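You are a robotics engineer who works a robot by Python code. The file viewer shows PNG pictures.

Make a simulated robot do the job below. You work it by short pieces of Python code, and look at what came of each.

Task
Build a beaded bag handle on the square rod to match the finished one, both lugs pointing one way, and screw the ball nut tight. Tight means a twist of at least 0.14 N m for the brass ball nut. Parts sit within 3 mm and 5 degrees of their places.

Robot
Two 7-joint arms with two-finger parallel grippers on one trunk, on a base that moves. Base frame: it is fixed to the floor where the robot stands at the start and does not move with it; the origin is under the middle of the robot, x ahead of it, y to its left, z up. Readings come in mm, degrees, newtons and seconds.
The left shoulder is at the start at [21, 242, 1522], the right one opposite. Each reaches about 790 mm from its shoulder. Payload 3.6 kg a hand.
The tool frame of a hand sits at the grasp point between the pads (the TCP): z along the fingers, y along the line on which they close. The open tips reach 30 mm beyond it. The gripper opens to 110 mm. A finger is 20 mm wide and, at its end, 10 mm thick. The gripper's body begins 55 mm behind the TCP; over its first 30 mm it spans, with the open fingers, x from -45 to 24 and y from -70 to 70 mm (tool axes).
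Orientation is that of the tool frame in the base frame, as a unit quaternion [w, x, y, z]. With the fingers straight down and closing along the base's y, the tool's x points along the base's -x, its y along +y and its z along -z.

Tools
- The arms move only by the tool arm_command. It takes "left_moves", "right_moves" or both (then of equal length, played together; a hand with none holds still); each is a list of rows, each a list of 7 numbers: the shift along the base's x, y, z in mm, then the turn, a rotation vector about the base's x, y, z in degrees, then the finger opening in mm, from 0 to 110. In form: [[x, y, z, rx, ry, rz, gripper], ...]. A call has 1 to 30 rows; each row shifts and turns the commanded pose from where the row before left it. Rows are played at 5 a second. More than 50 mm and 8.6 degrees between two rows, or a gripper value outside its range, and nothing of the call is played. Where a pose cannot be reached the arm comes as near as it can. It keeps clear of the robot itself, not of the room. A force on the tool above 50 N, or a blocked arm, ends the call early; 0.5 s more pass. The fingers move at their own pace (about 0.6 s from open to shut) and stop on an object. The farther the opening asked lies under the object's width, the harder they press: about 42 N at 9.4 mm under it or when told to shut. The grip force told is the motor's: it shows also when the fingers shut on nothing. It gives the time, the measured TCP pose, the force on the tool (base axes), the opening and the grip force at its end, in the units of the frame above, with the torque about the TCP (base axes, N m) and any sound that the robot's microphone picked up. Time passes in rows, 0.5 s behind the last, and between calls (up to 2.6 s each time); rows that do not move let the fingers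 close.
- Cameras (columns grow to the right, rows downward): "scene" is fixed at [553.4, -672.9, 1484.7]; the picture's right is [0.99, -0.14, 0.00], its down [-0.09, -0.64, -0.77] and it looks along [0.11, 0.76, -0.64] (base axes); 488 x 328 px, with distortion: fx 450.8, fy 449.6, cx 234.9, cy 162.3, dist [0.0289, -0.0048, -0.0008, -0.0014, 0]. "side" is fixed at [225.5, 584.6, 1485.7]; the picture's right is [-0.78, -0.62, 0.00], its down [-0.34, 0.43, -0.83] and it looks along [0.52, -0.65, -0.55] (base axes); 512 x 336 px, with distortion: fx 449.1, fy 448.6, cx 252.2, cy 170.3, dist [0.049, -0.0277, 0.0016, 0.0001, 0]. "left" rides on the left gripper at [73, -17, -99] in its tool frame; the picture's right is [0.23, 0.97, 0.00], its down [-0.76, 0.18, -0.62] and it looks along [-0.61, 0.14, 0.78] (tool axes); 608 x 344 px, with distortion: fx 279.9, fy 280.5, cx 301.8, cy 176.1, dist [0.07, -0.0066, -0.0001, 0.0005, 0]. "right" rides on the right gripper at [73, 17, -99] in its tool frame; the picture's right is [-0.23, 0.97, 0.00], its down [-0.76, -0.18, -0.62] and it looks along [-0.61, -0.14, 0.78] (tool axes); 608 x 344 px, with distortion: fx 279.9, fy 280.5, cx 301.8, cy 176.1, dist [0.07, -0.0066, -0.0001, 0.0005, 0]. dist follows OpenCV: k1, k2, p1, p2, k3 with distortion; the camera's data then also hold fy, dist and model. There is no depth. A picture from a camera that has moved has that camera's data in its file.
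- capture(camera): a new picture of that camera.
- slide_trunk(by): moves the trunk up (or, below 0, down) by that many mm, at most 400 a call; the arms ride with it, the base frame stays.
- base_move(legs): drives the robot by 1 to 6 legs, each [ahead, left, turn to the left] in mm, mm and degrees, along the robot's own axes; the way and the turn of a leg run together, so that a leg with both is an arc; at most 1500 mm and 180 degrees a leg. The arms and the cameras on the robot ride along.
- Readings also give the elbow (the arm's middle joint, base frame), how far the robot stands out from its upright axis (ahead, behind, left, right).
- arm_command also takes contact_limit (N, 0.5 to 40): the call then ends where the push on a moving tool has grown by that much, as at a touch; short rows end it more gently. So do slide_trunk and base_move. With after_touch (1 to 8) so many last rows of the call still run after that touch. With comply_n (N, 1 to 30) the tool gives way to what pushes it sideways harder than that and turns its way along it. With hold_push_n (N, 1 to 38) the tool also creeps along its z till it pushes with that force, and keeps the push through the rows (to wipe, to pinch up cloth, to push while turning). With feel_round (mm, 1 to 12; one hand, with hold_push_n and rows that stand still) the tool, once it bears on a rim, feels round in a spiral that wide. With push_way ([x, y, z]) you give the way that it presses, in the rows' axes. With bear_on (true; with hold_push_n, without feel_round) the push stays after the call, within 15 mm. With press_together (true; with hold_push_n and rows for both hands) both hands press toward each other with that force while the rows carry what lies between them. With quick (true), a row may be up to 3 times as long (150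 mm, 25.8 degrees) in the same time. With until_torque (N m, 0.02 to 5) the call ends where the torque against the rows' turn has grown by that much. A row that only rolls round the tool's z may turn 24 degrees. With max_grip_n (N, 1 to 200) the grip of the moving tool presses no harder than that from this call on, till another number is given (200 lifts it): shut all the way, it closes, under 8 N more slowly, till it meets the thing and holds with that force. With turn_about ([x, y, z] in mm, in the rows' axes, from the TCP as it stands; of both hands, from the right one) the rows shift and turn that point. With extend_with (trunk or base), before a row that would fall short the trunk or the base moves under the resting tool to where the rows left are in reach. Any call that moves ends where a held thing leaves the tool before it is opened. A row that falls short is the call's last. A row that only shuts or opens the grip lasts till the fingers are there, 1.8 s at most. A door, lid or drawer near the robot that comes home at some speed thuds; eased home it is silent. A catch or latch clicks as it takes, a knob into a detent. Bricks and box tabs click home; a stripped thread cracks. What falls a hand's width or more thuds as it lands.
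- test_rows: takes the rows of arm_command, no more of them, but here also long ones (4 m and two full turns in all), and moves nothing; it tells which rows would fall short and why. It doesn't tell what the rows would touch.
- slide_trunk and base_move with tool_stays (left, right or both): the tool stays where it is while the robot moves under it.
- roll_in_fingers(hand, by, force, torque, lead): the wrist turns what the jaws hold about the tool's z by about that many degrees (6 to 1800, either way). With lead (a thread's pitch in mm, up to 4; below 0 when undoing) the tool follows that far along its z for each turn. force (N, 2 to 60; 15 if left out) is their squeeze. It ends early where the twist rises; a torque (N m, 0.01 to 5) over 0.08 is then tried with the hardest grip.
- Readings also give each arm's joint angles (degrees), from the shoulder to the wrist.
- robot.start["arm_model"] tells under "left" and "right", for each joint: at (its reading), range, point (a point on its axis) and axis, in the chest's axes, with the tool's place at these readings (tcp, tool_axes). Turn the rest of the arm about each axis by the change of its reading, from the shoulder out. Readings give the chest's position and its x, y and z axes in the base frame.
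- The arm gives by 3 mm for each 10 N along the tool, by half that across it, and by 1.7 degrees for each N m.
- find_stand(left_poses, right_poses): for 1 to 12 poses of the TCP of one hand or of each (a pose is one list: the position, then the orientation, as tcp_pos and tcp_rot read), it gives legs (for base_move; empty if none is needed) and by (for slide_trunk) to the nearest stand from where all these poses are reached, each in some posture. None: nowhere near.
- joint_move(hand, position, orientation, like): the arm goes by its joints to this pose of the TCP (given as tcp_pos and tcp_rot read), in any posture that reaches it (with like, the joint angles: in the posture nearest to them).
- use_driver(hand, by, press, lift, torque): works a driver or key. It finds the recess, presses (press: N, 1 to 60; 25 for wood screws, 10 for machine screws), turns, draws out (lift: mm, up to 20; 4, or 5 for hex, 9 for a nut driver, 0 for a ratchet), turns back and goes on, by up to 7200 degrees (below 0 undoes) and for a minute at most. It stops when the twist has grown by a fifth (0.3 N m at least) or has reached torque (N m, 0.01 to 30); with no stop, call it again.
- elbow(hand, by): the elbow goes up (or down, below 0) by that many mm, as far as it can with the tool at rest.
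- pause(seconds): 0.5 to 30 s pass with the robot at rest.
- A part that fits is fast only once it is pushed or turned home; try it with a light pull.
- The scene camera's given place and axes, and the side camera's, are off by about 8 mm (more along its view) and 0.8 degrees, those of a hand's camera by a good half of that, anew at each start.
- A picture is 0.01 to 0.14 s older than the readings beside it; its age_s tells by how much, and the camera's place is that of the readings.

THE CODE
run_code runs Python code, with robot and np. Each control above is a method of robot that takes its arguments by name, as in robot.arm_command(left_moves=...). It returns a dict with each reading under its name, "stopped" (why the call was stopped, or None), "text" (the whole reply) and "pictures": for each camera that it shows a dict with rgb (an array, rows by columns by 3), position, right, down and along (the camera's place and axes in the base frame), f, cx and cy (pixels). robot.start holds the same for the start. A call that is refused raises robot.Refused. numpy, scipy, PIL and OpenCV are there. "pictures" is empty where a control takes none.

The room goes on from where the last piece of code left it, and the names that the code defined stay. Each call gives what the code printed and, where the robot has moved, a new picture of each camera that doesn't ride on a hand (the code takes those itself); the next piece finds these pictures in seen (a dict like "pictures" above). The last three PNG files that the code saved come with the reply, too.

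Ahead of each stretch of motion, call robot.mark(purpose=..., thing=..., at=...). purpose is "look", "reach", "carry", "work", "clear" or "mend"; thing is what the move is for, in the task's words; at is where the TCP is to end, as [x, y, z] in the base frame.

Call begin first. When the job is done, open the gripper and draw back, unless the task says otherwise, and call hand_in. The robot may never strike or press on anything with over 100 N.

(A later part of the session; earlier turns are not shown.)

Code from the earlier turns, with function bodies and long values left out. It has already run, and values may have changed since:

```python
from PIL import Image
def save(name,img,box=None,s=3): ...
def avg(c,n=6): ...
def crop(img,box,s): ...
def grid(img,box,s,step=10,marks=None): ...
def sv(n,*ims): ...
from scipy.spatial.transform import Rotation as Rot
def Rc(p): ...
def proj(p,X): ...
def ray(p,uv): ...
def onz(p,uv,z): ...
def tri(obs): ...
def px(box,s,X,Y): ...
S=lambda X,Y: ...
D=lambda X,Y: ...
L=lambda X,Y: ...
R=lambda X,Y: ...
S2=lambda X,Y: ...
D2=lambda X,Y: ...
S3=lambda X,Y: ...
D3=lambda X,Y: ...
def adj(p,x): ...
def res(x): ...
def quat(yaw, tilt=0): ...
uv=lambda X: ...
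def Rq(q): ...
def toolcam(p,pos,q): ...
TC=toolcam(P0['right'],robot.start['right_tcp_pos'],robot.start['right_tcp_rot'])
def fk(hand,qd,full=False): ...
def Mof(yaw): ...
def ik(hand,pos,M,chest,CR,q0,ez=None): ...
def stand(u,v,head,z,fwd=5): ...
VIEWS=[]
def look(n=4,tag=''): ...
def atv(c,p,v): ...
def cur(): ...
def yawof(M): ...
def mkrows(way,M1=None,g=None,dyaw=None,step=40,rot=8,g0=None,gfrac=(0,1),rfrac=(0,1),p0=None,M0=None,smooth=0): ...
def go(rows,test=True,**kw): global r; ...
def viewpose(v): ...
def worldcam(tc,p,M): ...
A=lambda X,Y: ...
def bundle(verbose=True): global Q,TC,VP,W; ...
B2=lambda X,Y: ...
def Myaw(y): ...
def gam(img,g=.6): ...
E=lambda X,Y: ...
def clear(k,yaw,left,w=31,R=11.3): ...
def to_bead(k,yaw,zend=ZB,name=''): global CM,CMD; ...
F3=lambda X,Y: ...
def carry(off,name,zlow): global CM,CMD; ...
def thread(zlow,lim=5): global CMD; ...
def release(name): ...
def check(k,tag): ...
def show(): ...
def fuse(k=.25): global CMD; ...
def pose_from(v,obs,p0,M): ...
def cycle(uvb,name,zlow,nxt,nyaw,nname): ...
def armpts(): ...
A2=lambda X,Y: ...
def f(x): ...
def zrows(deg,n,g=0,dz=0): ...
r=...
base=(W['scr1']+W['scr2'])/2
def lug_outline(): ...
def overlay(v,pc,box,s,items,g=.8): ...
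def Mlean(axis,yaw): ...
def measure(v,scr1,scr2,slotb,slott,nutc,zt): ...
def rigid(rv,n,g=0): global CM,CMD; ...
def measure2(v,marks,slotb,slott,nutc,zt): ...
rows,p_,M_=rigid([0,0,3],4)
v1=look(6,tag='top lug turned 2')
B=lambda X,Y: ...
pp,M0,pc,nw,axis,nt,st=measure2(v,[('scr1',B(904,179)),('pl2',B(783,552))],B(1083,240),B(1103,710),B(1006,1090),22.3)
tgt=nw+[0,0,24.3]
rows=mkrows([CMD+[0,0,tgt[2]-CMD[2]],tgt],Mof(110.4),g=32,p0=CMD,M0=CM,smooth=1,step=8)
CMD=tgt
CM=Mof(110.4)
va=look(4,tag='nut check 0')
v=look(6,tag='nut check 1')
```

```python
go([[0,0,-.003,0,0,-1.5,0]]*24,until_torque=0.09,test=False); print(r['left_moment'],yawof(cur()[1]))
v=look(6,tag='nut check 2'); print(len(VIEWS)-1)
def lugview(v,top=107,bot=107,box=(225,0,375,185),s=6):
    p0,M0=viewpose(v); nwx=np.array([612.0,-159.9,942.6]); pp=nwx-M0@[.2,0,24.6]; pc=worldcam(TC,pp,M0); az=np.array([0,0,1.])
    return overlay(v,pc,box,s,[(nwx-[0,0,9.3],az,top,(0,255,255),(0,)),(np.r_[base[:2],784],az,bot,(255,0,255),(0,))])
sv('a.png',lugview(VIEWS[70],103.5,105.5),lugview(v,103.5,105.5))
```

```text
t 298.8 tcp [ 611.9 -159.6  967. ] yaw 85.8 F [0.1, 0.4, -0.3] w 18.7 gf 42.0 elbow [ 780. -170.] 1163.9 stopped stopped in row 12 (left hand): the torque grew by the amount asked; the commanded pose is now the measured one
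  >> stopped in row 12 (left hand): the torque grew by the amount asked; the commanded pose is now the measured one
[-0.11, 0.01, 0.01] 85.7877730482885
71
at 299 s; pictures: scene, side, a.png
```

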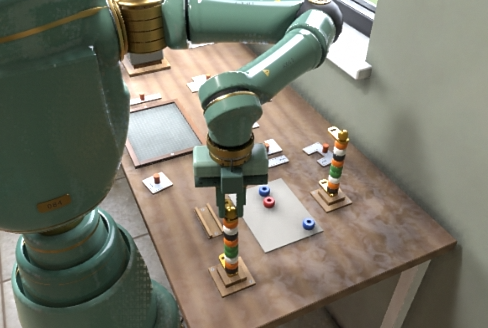

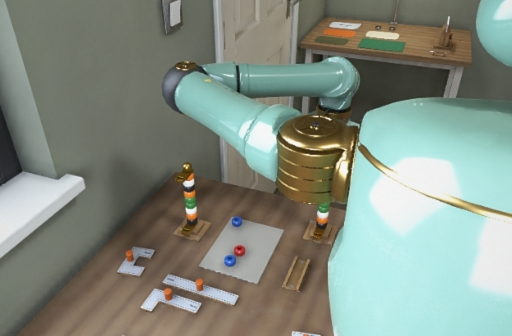

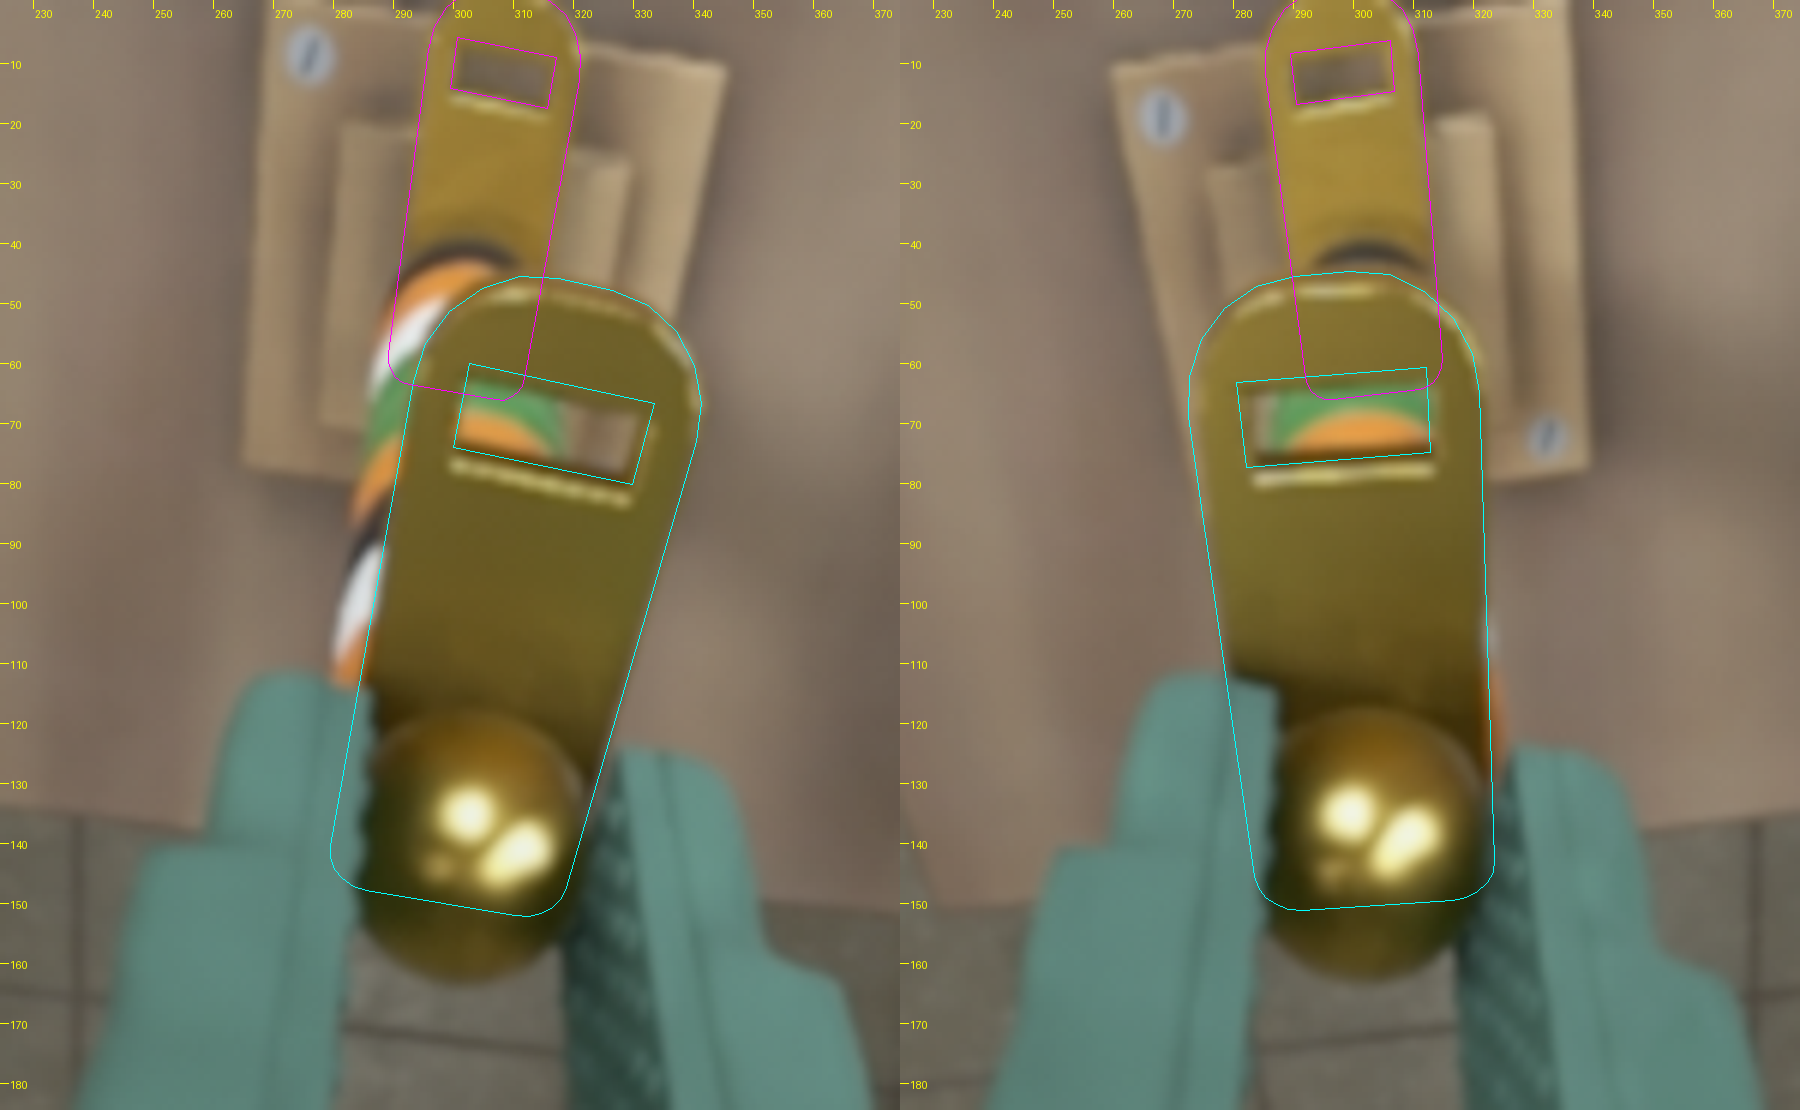

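```python
y0=yawof(cur()[1])
go([[0,0,0,0,0,-.75,0]]*24,until_torque=0.19,test=False); print(r['left_moment'],yawof(cur()[1])-y0)
v=look(6,tag='nut check 3'); print(len(VIEWS)-1)
sv('a.png',lugview(v,103.5,105.5))
```

```text
t 302.2 tcp [ 611.8 -159.8  967. ] yaw 79.3 F [-0.6, 0.6, 2.5] w 18.7 gf 41.9 elbow [ 778. -170.] 1161.4 stopped stopped in row 10 (left hand): the torque grew by the amount asked; the commanded pose is now the measured one
  >> stopped in row 10 (left hand): the torque grew by the amount asked; the commanded pose is now the measured one
[0.05, 0.04, 0.09] -6.499296831596325
72
at 302 s; pictures: scene, side, a.png
```

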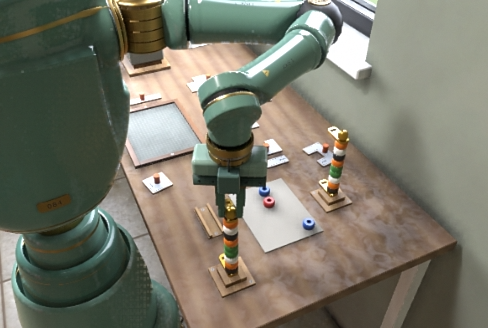

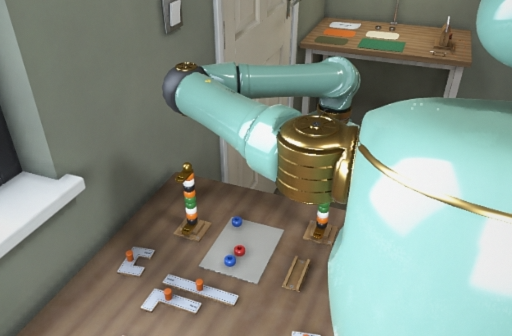

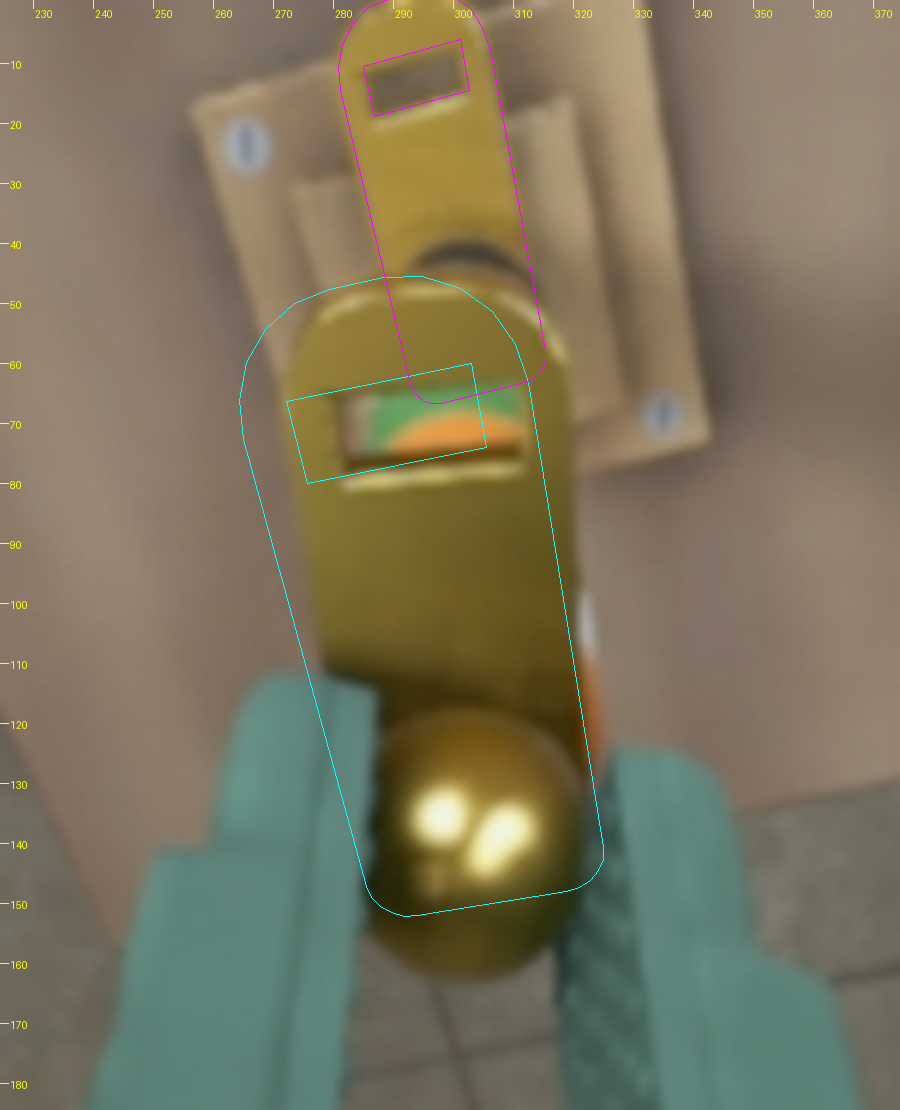

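```python
y0=yawof(cur()[1])
go([[0,0,0,0,0,-.75,0]]*28,until_torque=0.19,test=False); print(r['left_moment'],yawof(cur()[1])-y0)
v=look(6,tag='nut check 4'); print(len(VIEWS)-1)
sv('a.png',lugview(v,98,105.5))
```

```text
t 303.5 tcp [ 612.9 -159.6  967.9] yaw 78.2 F [-1.0, -0.2, 0.7] w 18.7 gf 42.0 elbow [ 782. -169.] 1164.1 stopped stopped in row 3 (left hand): the torque grew by the amount asked; the commanded pose is now the measured one
  >> stopped in row 3 (left hand): the torque grew by the amount asked; the commanded pose is now the measured one
[0.04, 0.02, 0.15] -1.056512821405164
73
at 303 s; pictures: scene, side, a.png
```

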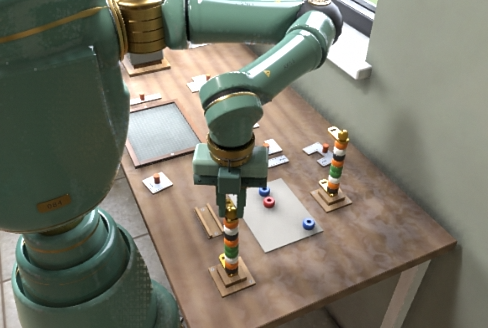

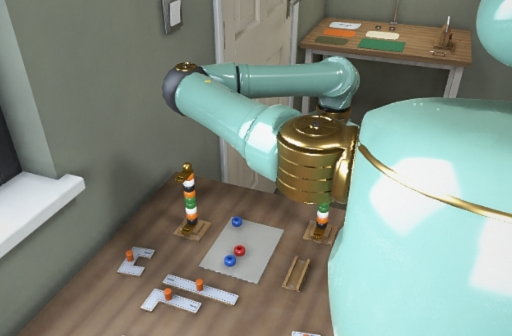

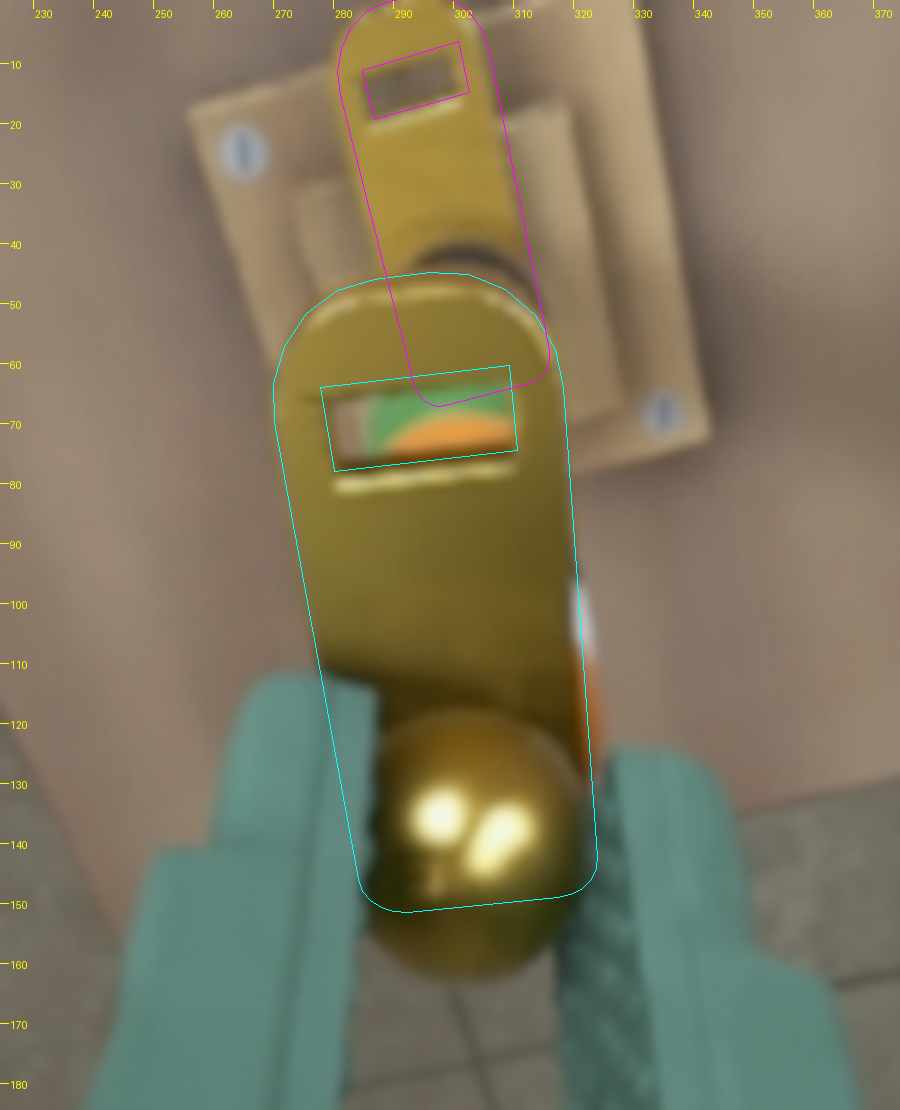

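```python
y0=yawof(cur()[1])
go([[0,0,0,0,0,-.75,0]]*18,until_torque=0.25,test=False); print(r['left_moment'],yawof(cur()[1])-y0)
v=look(6,tag='nut check 5'); print(len(VIEWS)-1)
sv('a.png',lugview(v,98,105.5))
```

```text
t 304.7 tcp [ 612.8 -159.9  967.9] yaw 76.9 F [0.2, -0.5, 1.2] w 18.9 gf 42.2 elbow [ 778. -173.] 1159.0 stopped stopped in row 4 (left hand): the torque grew by the amount asked; the commanded pose is now the measured one
  >> stopped in row 4 (left hand): the torque grew by the amount asked; the commanded pose is now the measured one
[0.04, -0.02, 0.15] -1.3067710347051786
74
at 305 s; pictures: scene, side, a.png
```

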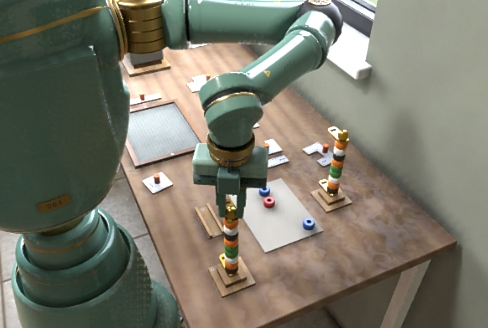

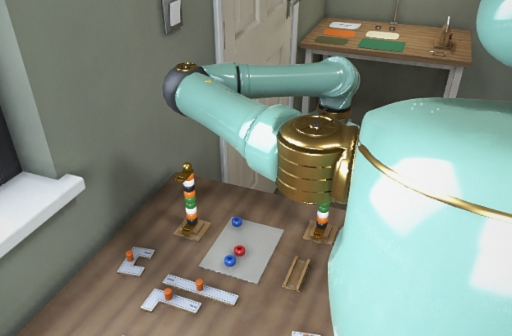

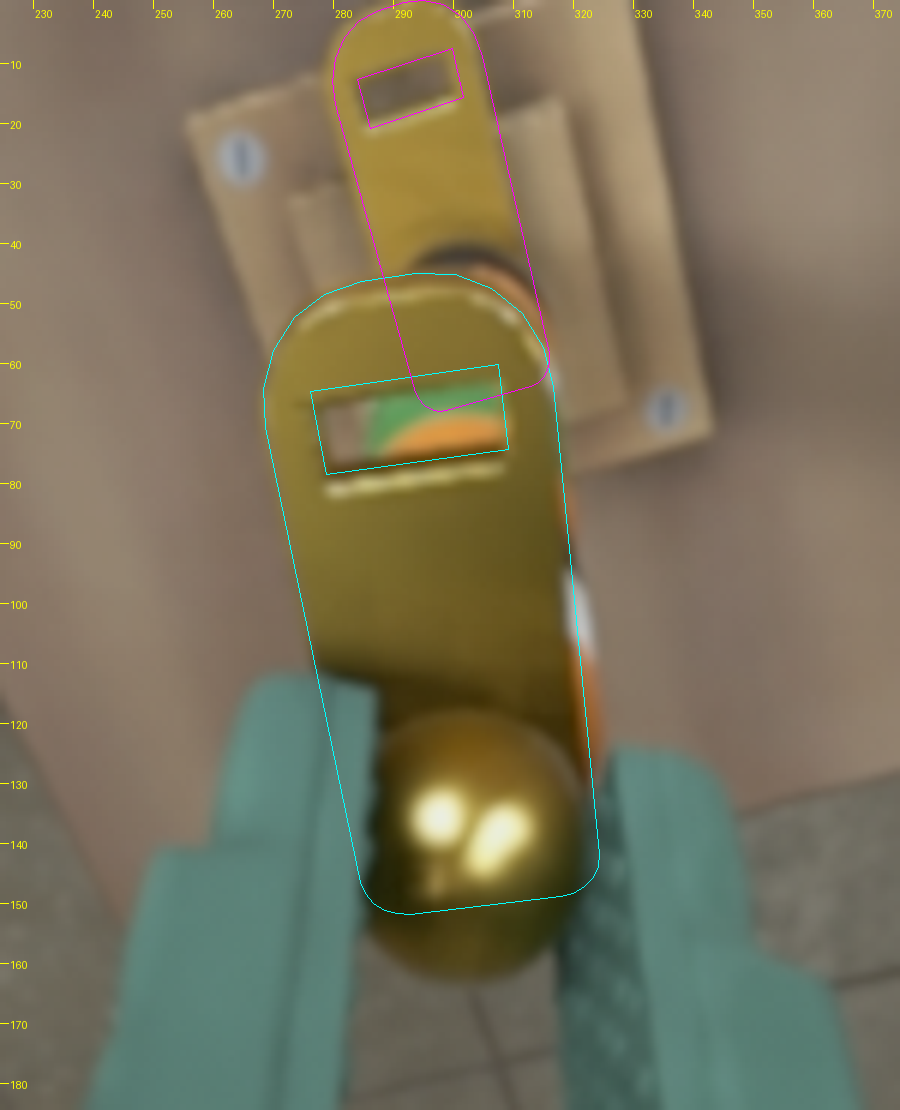

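```python
robot.mark(purpose='mend',thing='top lug',at=[612.2,-159.9,967.3])
ims=[]
for deg,n in ((7.5,6),(2.5,3)):
    go([[0,0,0,0,0,deg/n,0]]*n,until_torque=0.5,test=False); print(r['left_moment'],yawof(cur()[1]))
    v=look(6,tag='ease back'); ims.append(lugview(v,104,109.5,s=5))
    if r['stopped']: break
sv('a.png',*ims)
```

```text
t 306.5 tcp [ 612.4 -160.   967.9] yaw 84.2 F [0.1, -0.1, 1.7] w 18.6 gf 41.9 elbow [ 780. -175.] 1161.0 stopped None
[0.0, -0.08, -0.03] 84.24633988699574
t 307.4 tcp [ 612.7 -159.8  967.9] yaw 86.7 F [-0.6, 0.2, 1.9] w 18.6 gf 42.0 elbow [ 780. -167.] 1163.1 stopped None
[0.01, 0.01, -0.1] 86.67558606969577
at 307 s; pictures: scene, side, a.png
```

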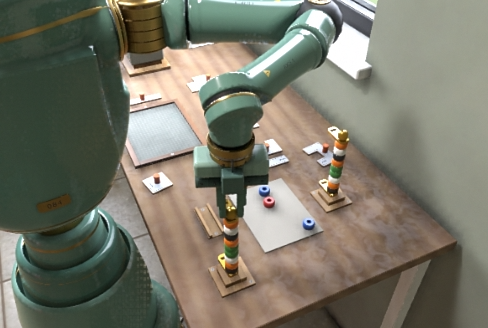

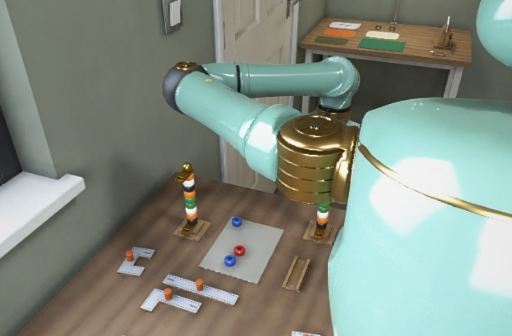

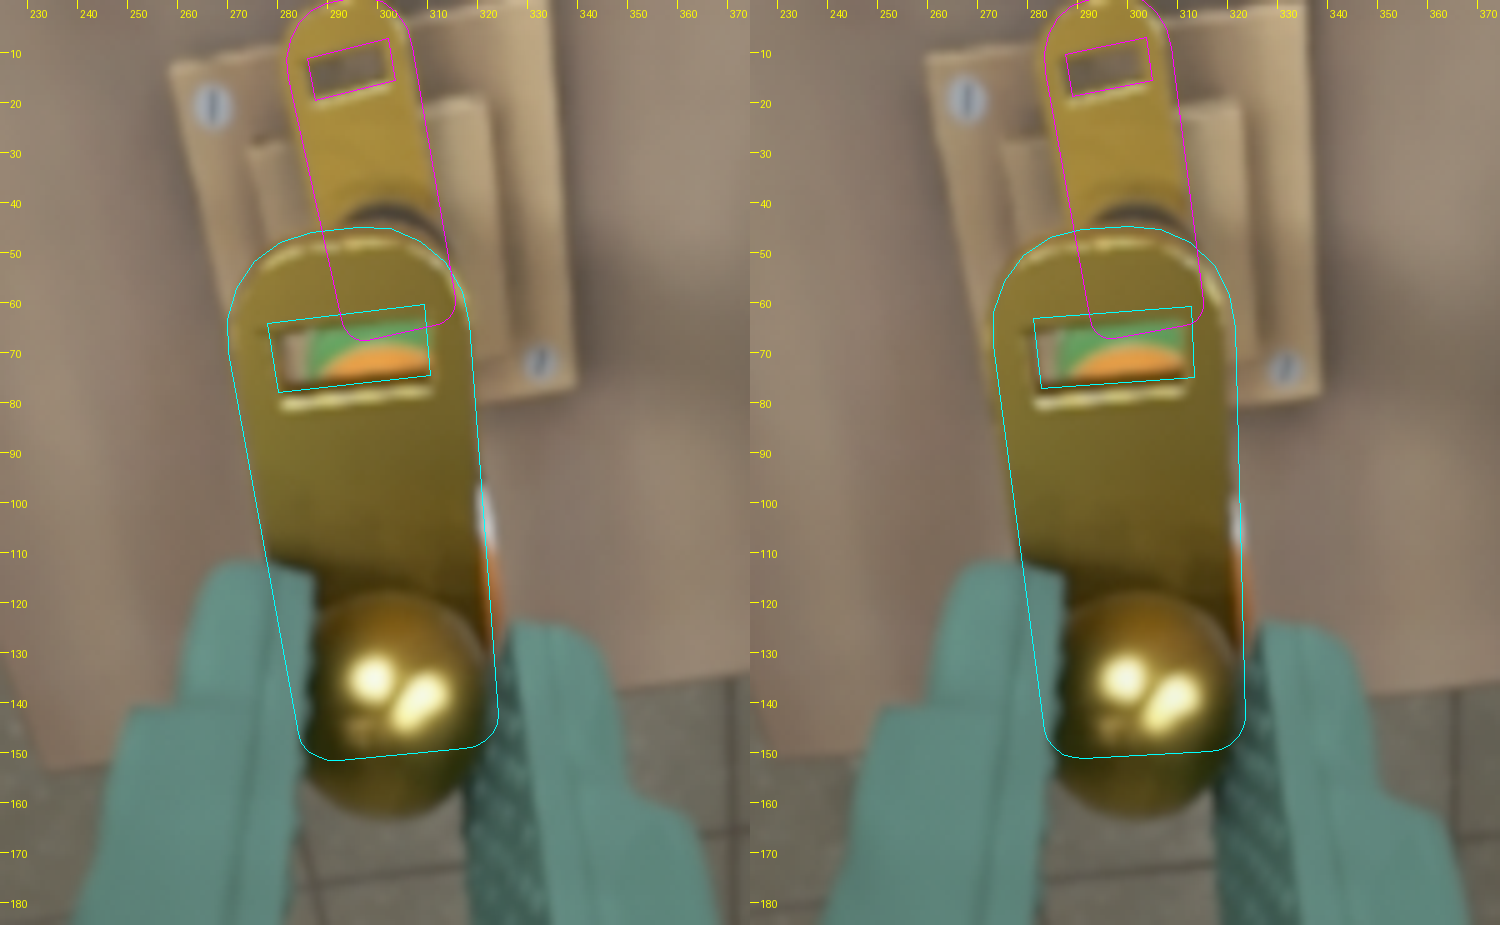

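```python
p,M,w=cur()
print(p,yawof(M),w)
v=look(6,'chk')
import inspect
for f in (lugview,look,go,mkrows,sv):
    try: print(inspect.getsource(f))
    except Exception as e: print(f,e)
print(type(v))
```

```text
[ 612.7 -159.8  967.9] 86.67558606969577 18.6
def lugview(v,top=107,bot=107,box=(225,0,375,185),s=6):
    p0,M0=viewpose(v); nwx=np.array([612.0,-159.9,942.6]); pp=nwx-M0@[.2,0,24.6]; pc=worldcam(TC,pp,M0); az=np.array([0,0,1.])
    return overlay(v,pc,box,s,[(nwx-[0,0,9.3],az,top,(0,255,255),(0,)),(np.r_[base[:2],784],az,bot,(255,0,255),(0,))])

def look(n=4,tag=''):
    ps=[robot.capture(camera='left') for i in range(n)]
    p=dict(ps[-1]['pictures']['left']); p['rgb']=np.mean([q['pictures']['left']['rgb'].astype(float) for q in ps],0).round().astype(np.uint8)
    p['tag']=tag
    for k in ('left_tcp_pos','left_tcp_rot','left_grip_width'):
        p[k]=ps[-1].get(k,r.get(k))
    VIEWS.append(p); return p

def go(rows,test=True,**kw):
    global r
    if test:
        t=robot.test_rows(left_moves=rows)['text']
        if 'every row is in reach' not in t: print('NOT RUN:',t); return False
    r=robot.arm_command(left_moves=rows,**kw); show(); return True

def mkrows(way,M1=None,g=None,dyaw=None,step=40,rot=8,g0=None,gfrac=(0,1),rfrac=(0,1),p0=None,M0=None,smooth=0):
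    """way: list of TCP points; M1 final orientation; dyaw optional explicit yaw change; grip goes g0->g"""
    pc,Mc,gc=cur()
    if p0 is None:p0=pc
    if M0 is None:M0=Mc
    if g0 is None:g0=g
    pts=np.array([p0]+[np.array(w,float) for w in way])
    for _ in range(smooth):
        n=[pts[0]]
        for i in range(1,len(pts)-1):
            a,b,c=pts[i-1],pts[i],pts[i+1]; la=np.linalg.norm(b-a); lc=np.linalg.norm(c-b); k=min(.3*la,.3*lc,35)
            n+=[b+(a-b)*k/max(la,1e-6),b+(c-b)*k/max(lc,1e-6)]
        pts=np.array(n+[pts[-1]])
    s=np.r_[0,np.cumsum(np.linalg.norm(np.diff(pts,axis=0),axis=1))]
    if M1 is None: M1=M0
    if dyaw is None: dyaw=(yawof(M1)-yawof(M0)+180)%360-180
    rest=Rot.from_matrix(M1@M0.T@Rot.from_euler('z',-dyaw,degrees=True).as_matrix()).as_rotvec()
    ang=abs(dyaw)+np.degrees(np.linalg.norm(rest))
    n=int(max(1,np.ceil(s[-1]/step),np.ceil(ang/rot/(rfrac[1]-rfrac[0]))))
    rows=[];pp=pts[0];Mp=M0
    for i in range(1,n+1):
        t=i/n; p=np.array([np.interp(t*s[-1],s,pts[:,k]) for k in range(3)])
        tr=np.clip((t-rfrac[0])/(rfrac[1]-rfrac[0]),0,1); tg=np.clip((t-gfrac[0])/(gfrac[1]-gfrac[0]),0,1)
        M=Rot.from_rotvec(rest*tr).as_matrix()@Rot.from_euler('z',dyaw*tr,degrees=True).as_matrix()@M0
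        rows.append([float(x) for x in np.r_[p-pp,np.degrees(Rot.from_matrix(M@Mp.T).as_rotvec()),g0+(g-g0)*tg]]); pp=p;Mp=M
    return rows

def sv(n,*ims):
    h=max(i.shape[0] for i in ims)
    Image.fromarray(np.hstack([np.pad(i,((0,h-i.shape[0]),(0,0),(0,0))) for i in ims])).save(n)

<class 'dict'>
at 307 s; pictures: none, as the robot has not moved
```

```python
a=lugview(v,105.7,109.2)
raw=np.array(Image.fromarray(v['rgb'][0:185,225:375]).resize((900,1110),Image.BICUBIC))
sv('/tmp/a.png',a,gam(raw) if callable(gam) else raw)
Image.fromarray(v['rgb']).resize((1216,688),Image.BICUBIC).save('/tmp/b.png')
rr=robot.pause(seconds=0.5); print(rr['text'])
```

```text
clock: 307.9
left_tcp_pos: [612.7, -159.8, 967.9]
left_tcp_rot: [-0.003, 0.726, 0.688, 0.002]
left_force: [-0.1, 0.7, 1.8]
left_mean force: [-0.19, 0.03, 1.55]
left_moment: [0.01, 0.0, -0.06]
left_grip_width: 18.6
left_gripper_force: 42.1
left_joint angles: [100.6, 62.2, -92.3, 128.5, 124.3, -107.8, 76.1]
left_elbow: [794.6, 68.3, 1163.1]
right_tcp_pos: [211.0, -298.8, 700.0]
right_tcp_rot: [0.0, 0.562, 0.827, 0.0]
right_force: [-0.4, -0.5, 0.8]
right_mean force: [0.24, 0.29, 0.05]
right_moment: [0.02, 0.03, -0.01]
right_grip_width: 109.9
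right_gripper_force: 0.1
right_joint angles: [77.1, 36.8, -116.2, 106.4, -142.1, 70.4, -116.4]
right_elbow: [-28.9, -335.7, 1047.6]
trunk travel left (down, up): [-278.0, 485.0]
robot x, y, heading: [233.7, 110.2, -68.4]
stands out: [449.0, 324.0, 566.0, 481.0]
chest position: [255.8, 56.5, 1163.7]
chest axes: [[0.3621, -0.9169, -0.1679], [0.9301, 0.3673, 0.0], [0.0616, -0.1561, 0.9858]]
at 308 s; pictures: scene, side, a.png, b.png
```

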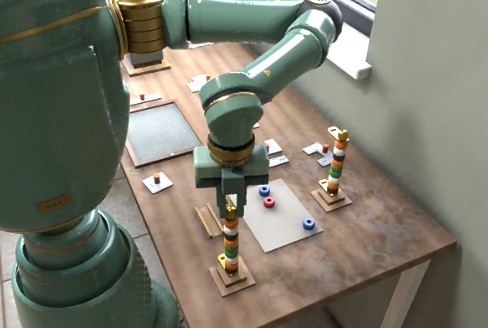

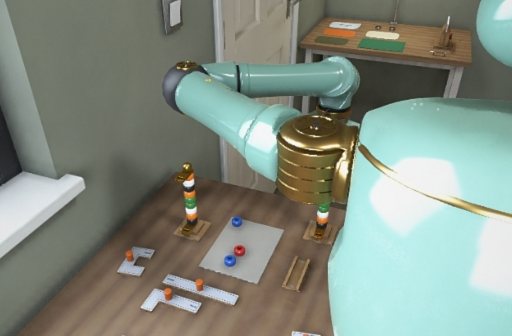

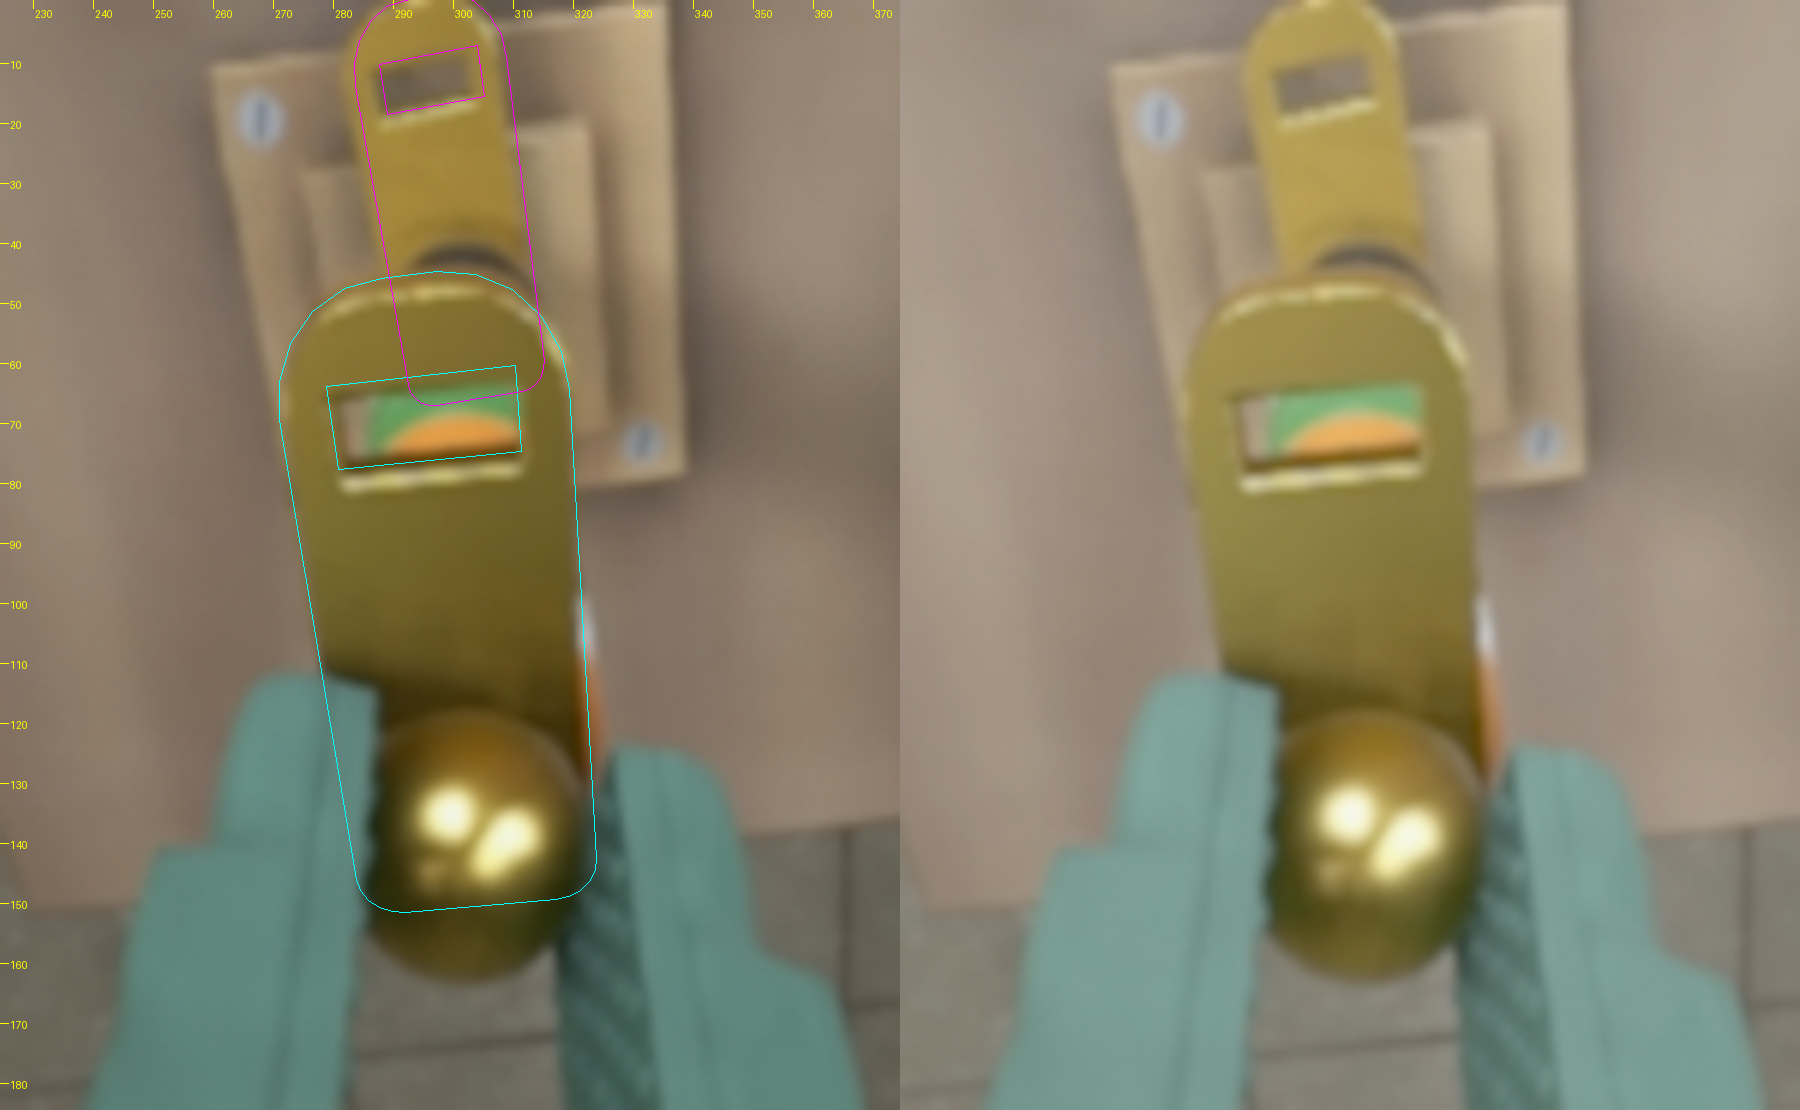

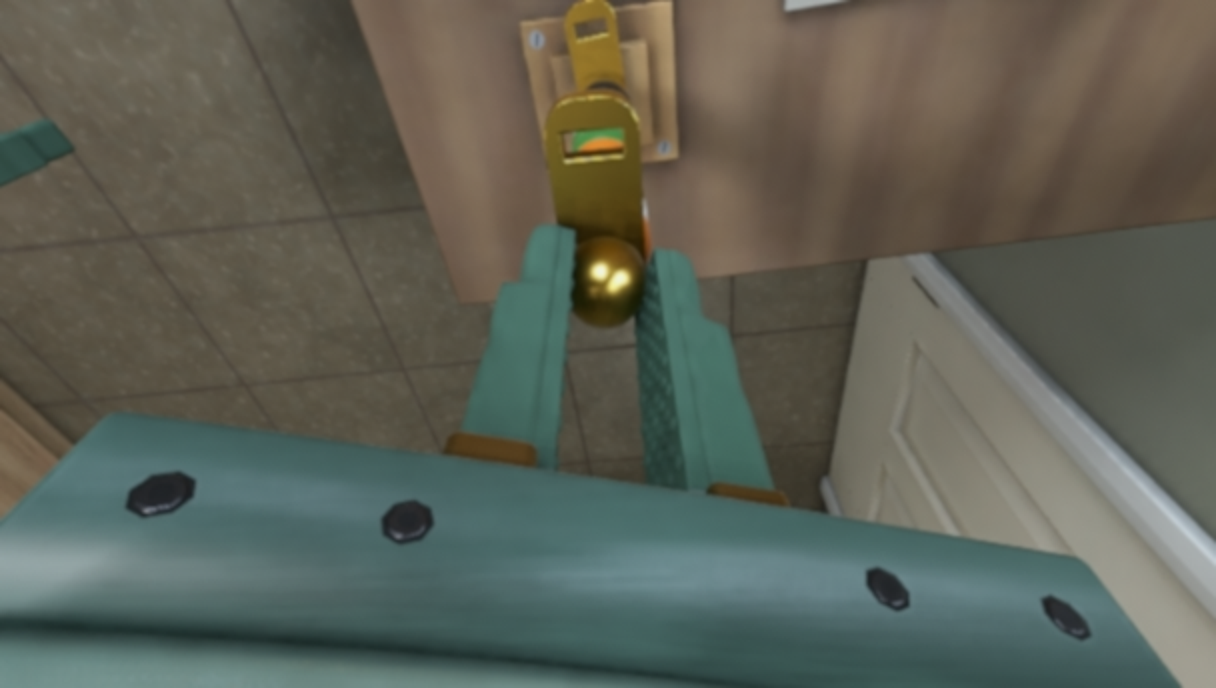

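```python
print([ (i,x['tag'], round(yawof(Rot.from_quat(np.roll(x['left_tcp_rot'],-1)).as_matrix()),1), x['left_grip_width']) for i,x in enumerate(VIEWS)][-25:])
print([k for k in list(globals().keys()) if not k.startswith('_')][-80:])
ms=[]
for i in range(12):
    q=robot.capture(camera='left')
    if 'left_moment' in q: ms.append(q['left_moment'])
print(q.keys()); print(np.mean(ms,0) if ms else None, np.std(ms,0) if ms else None)
```

```text
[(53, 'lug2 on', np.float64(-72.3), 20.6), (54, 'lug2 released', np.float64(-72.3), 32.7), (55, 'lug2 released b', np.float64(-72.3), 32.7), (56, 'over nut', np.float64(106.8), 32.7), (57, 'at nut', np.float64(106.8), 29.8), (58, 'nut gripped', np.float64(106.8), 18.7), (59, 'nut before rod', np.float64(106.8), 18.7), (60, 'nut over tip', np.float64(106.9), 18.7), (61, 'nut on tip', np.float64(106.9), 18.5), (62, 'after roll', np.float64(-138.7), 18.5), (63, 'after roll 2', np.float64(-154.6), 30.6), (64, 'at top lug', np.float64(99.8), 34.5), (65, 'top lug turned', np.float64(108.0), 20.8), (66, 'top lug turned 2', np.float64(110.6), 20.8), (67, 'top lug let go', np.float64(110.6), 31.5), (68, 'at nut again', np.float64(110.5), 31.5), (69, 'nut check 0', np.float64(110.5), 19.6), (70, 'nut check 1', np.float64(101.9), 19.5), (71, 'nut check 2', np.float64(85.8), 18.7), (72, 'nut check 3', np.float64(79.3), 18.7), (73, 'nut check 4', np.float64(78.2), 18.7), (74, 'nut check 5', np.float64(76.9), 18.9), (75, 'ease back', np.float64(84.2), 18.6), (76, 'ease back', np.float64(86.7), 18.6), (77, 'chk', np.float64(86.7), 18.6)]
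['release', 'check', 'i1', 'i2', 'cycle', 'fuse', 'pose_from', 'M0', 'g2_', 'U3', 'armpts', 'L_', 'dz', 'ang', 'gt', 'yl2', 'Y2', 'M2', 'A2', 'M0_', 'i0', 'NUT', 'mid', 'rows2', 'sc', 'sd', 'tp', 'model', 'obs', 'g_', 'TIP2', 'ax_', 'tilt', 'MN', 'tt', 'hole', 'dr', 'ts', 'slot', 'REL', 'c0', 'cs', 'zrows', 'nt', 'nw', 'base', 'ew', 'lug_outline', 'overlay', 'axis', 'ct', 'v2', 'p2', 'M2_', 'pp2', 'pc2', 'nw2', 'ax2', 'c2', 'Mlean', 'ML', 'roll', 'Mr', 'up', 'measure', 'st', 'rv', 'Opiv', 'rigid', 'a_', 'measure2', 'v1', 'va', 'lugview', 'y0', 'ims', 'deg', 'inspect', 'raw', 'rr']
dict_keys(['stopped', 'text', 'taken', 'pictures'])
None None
at 308 s; pictures: none, as the robot has not moved
```

```python
from scipy.ndimage import map_coordinates, gaussian_filter
v=look(16,'chk2')
p0,M0=viewpose(v); pc=worldcam(TC,p0,M0)
print(base)
img=v['rgb'].astype(float)
yel=(img[...,0]+img[...,1])/2-img[...,2]
yel=yel/(img.sum(2)/3+1)
def edgefit(c,yaw,srange,z,half=10,sides=(-1,1)):
    d=np.array([np.cos(np.radians(yaw)),np.sin(np.radians(yaw)),0]); n=np.array([-d[1],d[0],0])
    out=[]
    for sd_ in sides:
        S=[];T=[]
        for s in np.arange(*srange,1.0):
            t=np.arange(-3.5,3.5,.05)+half
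            X=np.r_[c[:2],z]+s*d+sd_*t[:,None]*n
            uv=proj(pc,X)
            f=map_coordinates(yel,[uv[:,1],uv[:,0]],order=3)
            a_,b_=f[:15].mean(),f[-15:].mean(); m=(a_+b_)/2
            k=np.argmax(f<m)
            S.append(s);T.append(sd_*t[k])
        k,b=np.polyfit(S,T,1)
        out.append((round(yaw+np.degrees(np.arctan(k)),2),round(float(np.mean(T)),2),round(float(np.std(np.array(T)-k*np.array(S)-b)),2)))
    return out
ol=lug_outline()[0]; print(ol.min(0),ol.max(0))
half=ol[:,1].max()
print('top',edgefit(np.array([612.0,-159.9]),105.7,(9,28),933.3,half))
print('bot',edgefit(base,109.2,(10,29),784,half))
sv('/tmp/a.png',np.array(Image.fromarray(np.clip(yel[0:185,225:375]*255,0,255).astype(np.uint8)).convert('RGB').resize((750,925),Image.BICUBIC)))
```

```text
[ 612.22249818 -161.08609596  765.7786066 ]
[-12. -11.] [42. 11.]
top [(np.float64(105.0), -11.51, 0.32), (np.float64(111.37), 9.5, 0.48)]
bot [(np.float64(109.76), -11.16, 0.16), (np.float64(109.95), 10.97, 0.15)]
at 308 s; pictures: a.png
```

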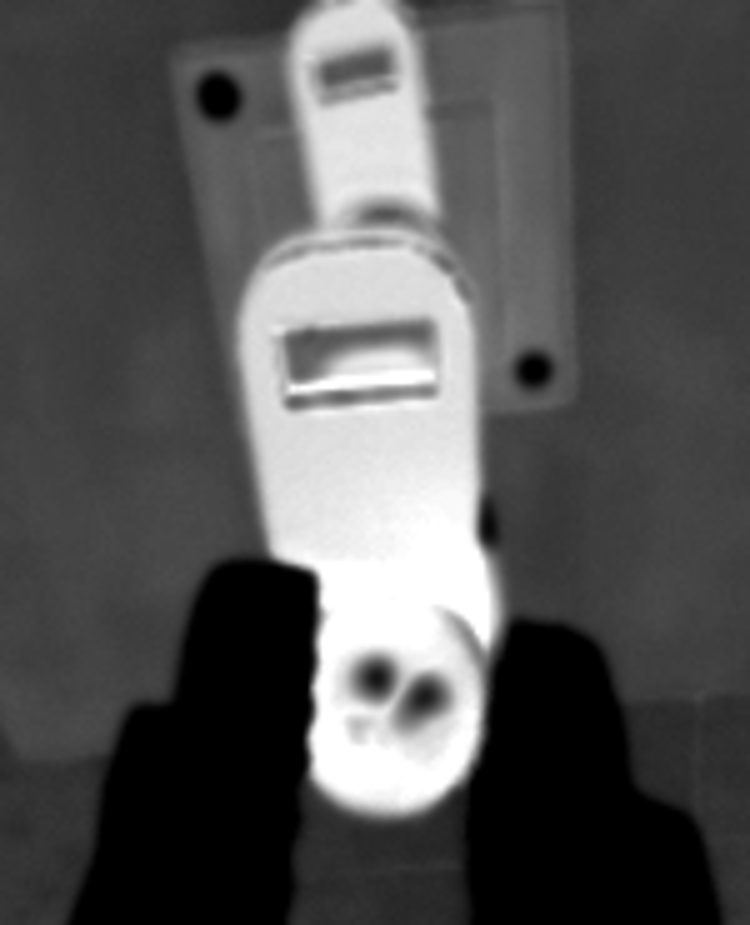

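```python
for rg in [(19,33),(20,32),(22,33)]:
    print('top',rg,edgefit(np.array([612.0,-159.9]),105.7,rg,933.3,11))
for rg in [(12,32),(14,30)]:
    print('bot',rg,edgefit(base,109.5,rg,784,11))
# nut centre in picture vs. assumed
print(p0, p0+M0@[.2,0,24.6])
```

```text
top (19, 33) [(np.float64(102.22), -11.82, 0.14), (np.float64(105.71), 9.88, 0.04)]
top (20, 32) [(np.float64(102.64), -11.79, 0.12), (np.float64(105.71), 9.89, 0.05)]
top (22, 33) [(np.float64(101.51), -11.9, 0.15), (np.float64(105.36), 9.89, 0.04)]
bot (12, 32) [(np.float64(108.6), -11.29, 0.17), (np.float64(111.36), 10.96, 0.2)]
bot (14, 30) [(np.float64(109.35), -11.27, 0.16), (np.float64(110.78), 10.9, 0.17)]
[ 612.86538897 -159.73948828  967.50323784] [ 612.82871675 -159.33200151  942.90582721]
at 308 s; pictures: none, as the robot has not moved
```

```python
robot.mark(purpose='mend',thing='top lug, in line with the bottom lug',at=[612.7,-159.8,967.9])
go([[0,0,0,0,0,.85,0]]*2+[[0,0,0,0,0,0,0]]*2)
print(r['left_moment'],r.get('sound'))
v=look(12,'ease 3')
p0,M0=viewpose(v); pc=worldcam(TC,p0,M0)
img=v['rgb'].astype(float); yel=((img[...,0]+img[...,1])/2-img[...,2])/(img.sum(2)/3+1)
nc=p0+M0@[.2,0,24.6]
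for rg in [(19,33),(20,32)]:
    print('top',rg,edgefit(nc,107,rg,933.3,11))
for rg in [(10,29),(14,30)]:
    print('bot',rg,edgefit(base,109.9,rg,784,11))
sv('/tmp/a.png',lugview(v,107,109.9))
```

```text
t 308.7 tcp [ 612.6 -159.9  967.9] yaw 88.5 F [0.6, 0.2, 1.1] w 18.6 gf 42.2 elbow [ 780. -167.] 1163.1 stopped None
[0.0, 0.03, -0.07] None
top (19, 33) [(np.float64(105.04), -10.97, 0.13), (np.float64(106.77), 10.8, 0.03)]
top (20, 32) [(np.float64(104.8), -10.98, 0.14), (np.float64(106.77), 10.8, 0.03)]
bot (10, 29) [(np.float64(109.79), -11.6, 0.18), (np.float64(110.29), 10.58, 0.09)]
bot (14, 30) [(np.float64(108.81), -11.64, 0.21), (np.float64(110.46), 10.59, 0.08)]
at 309 s; pictures: scene, side, a.png
```

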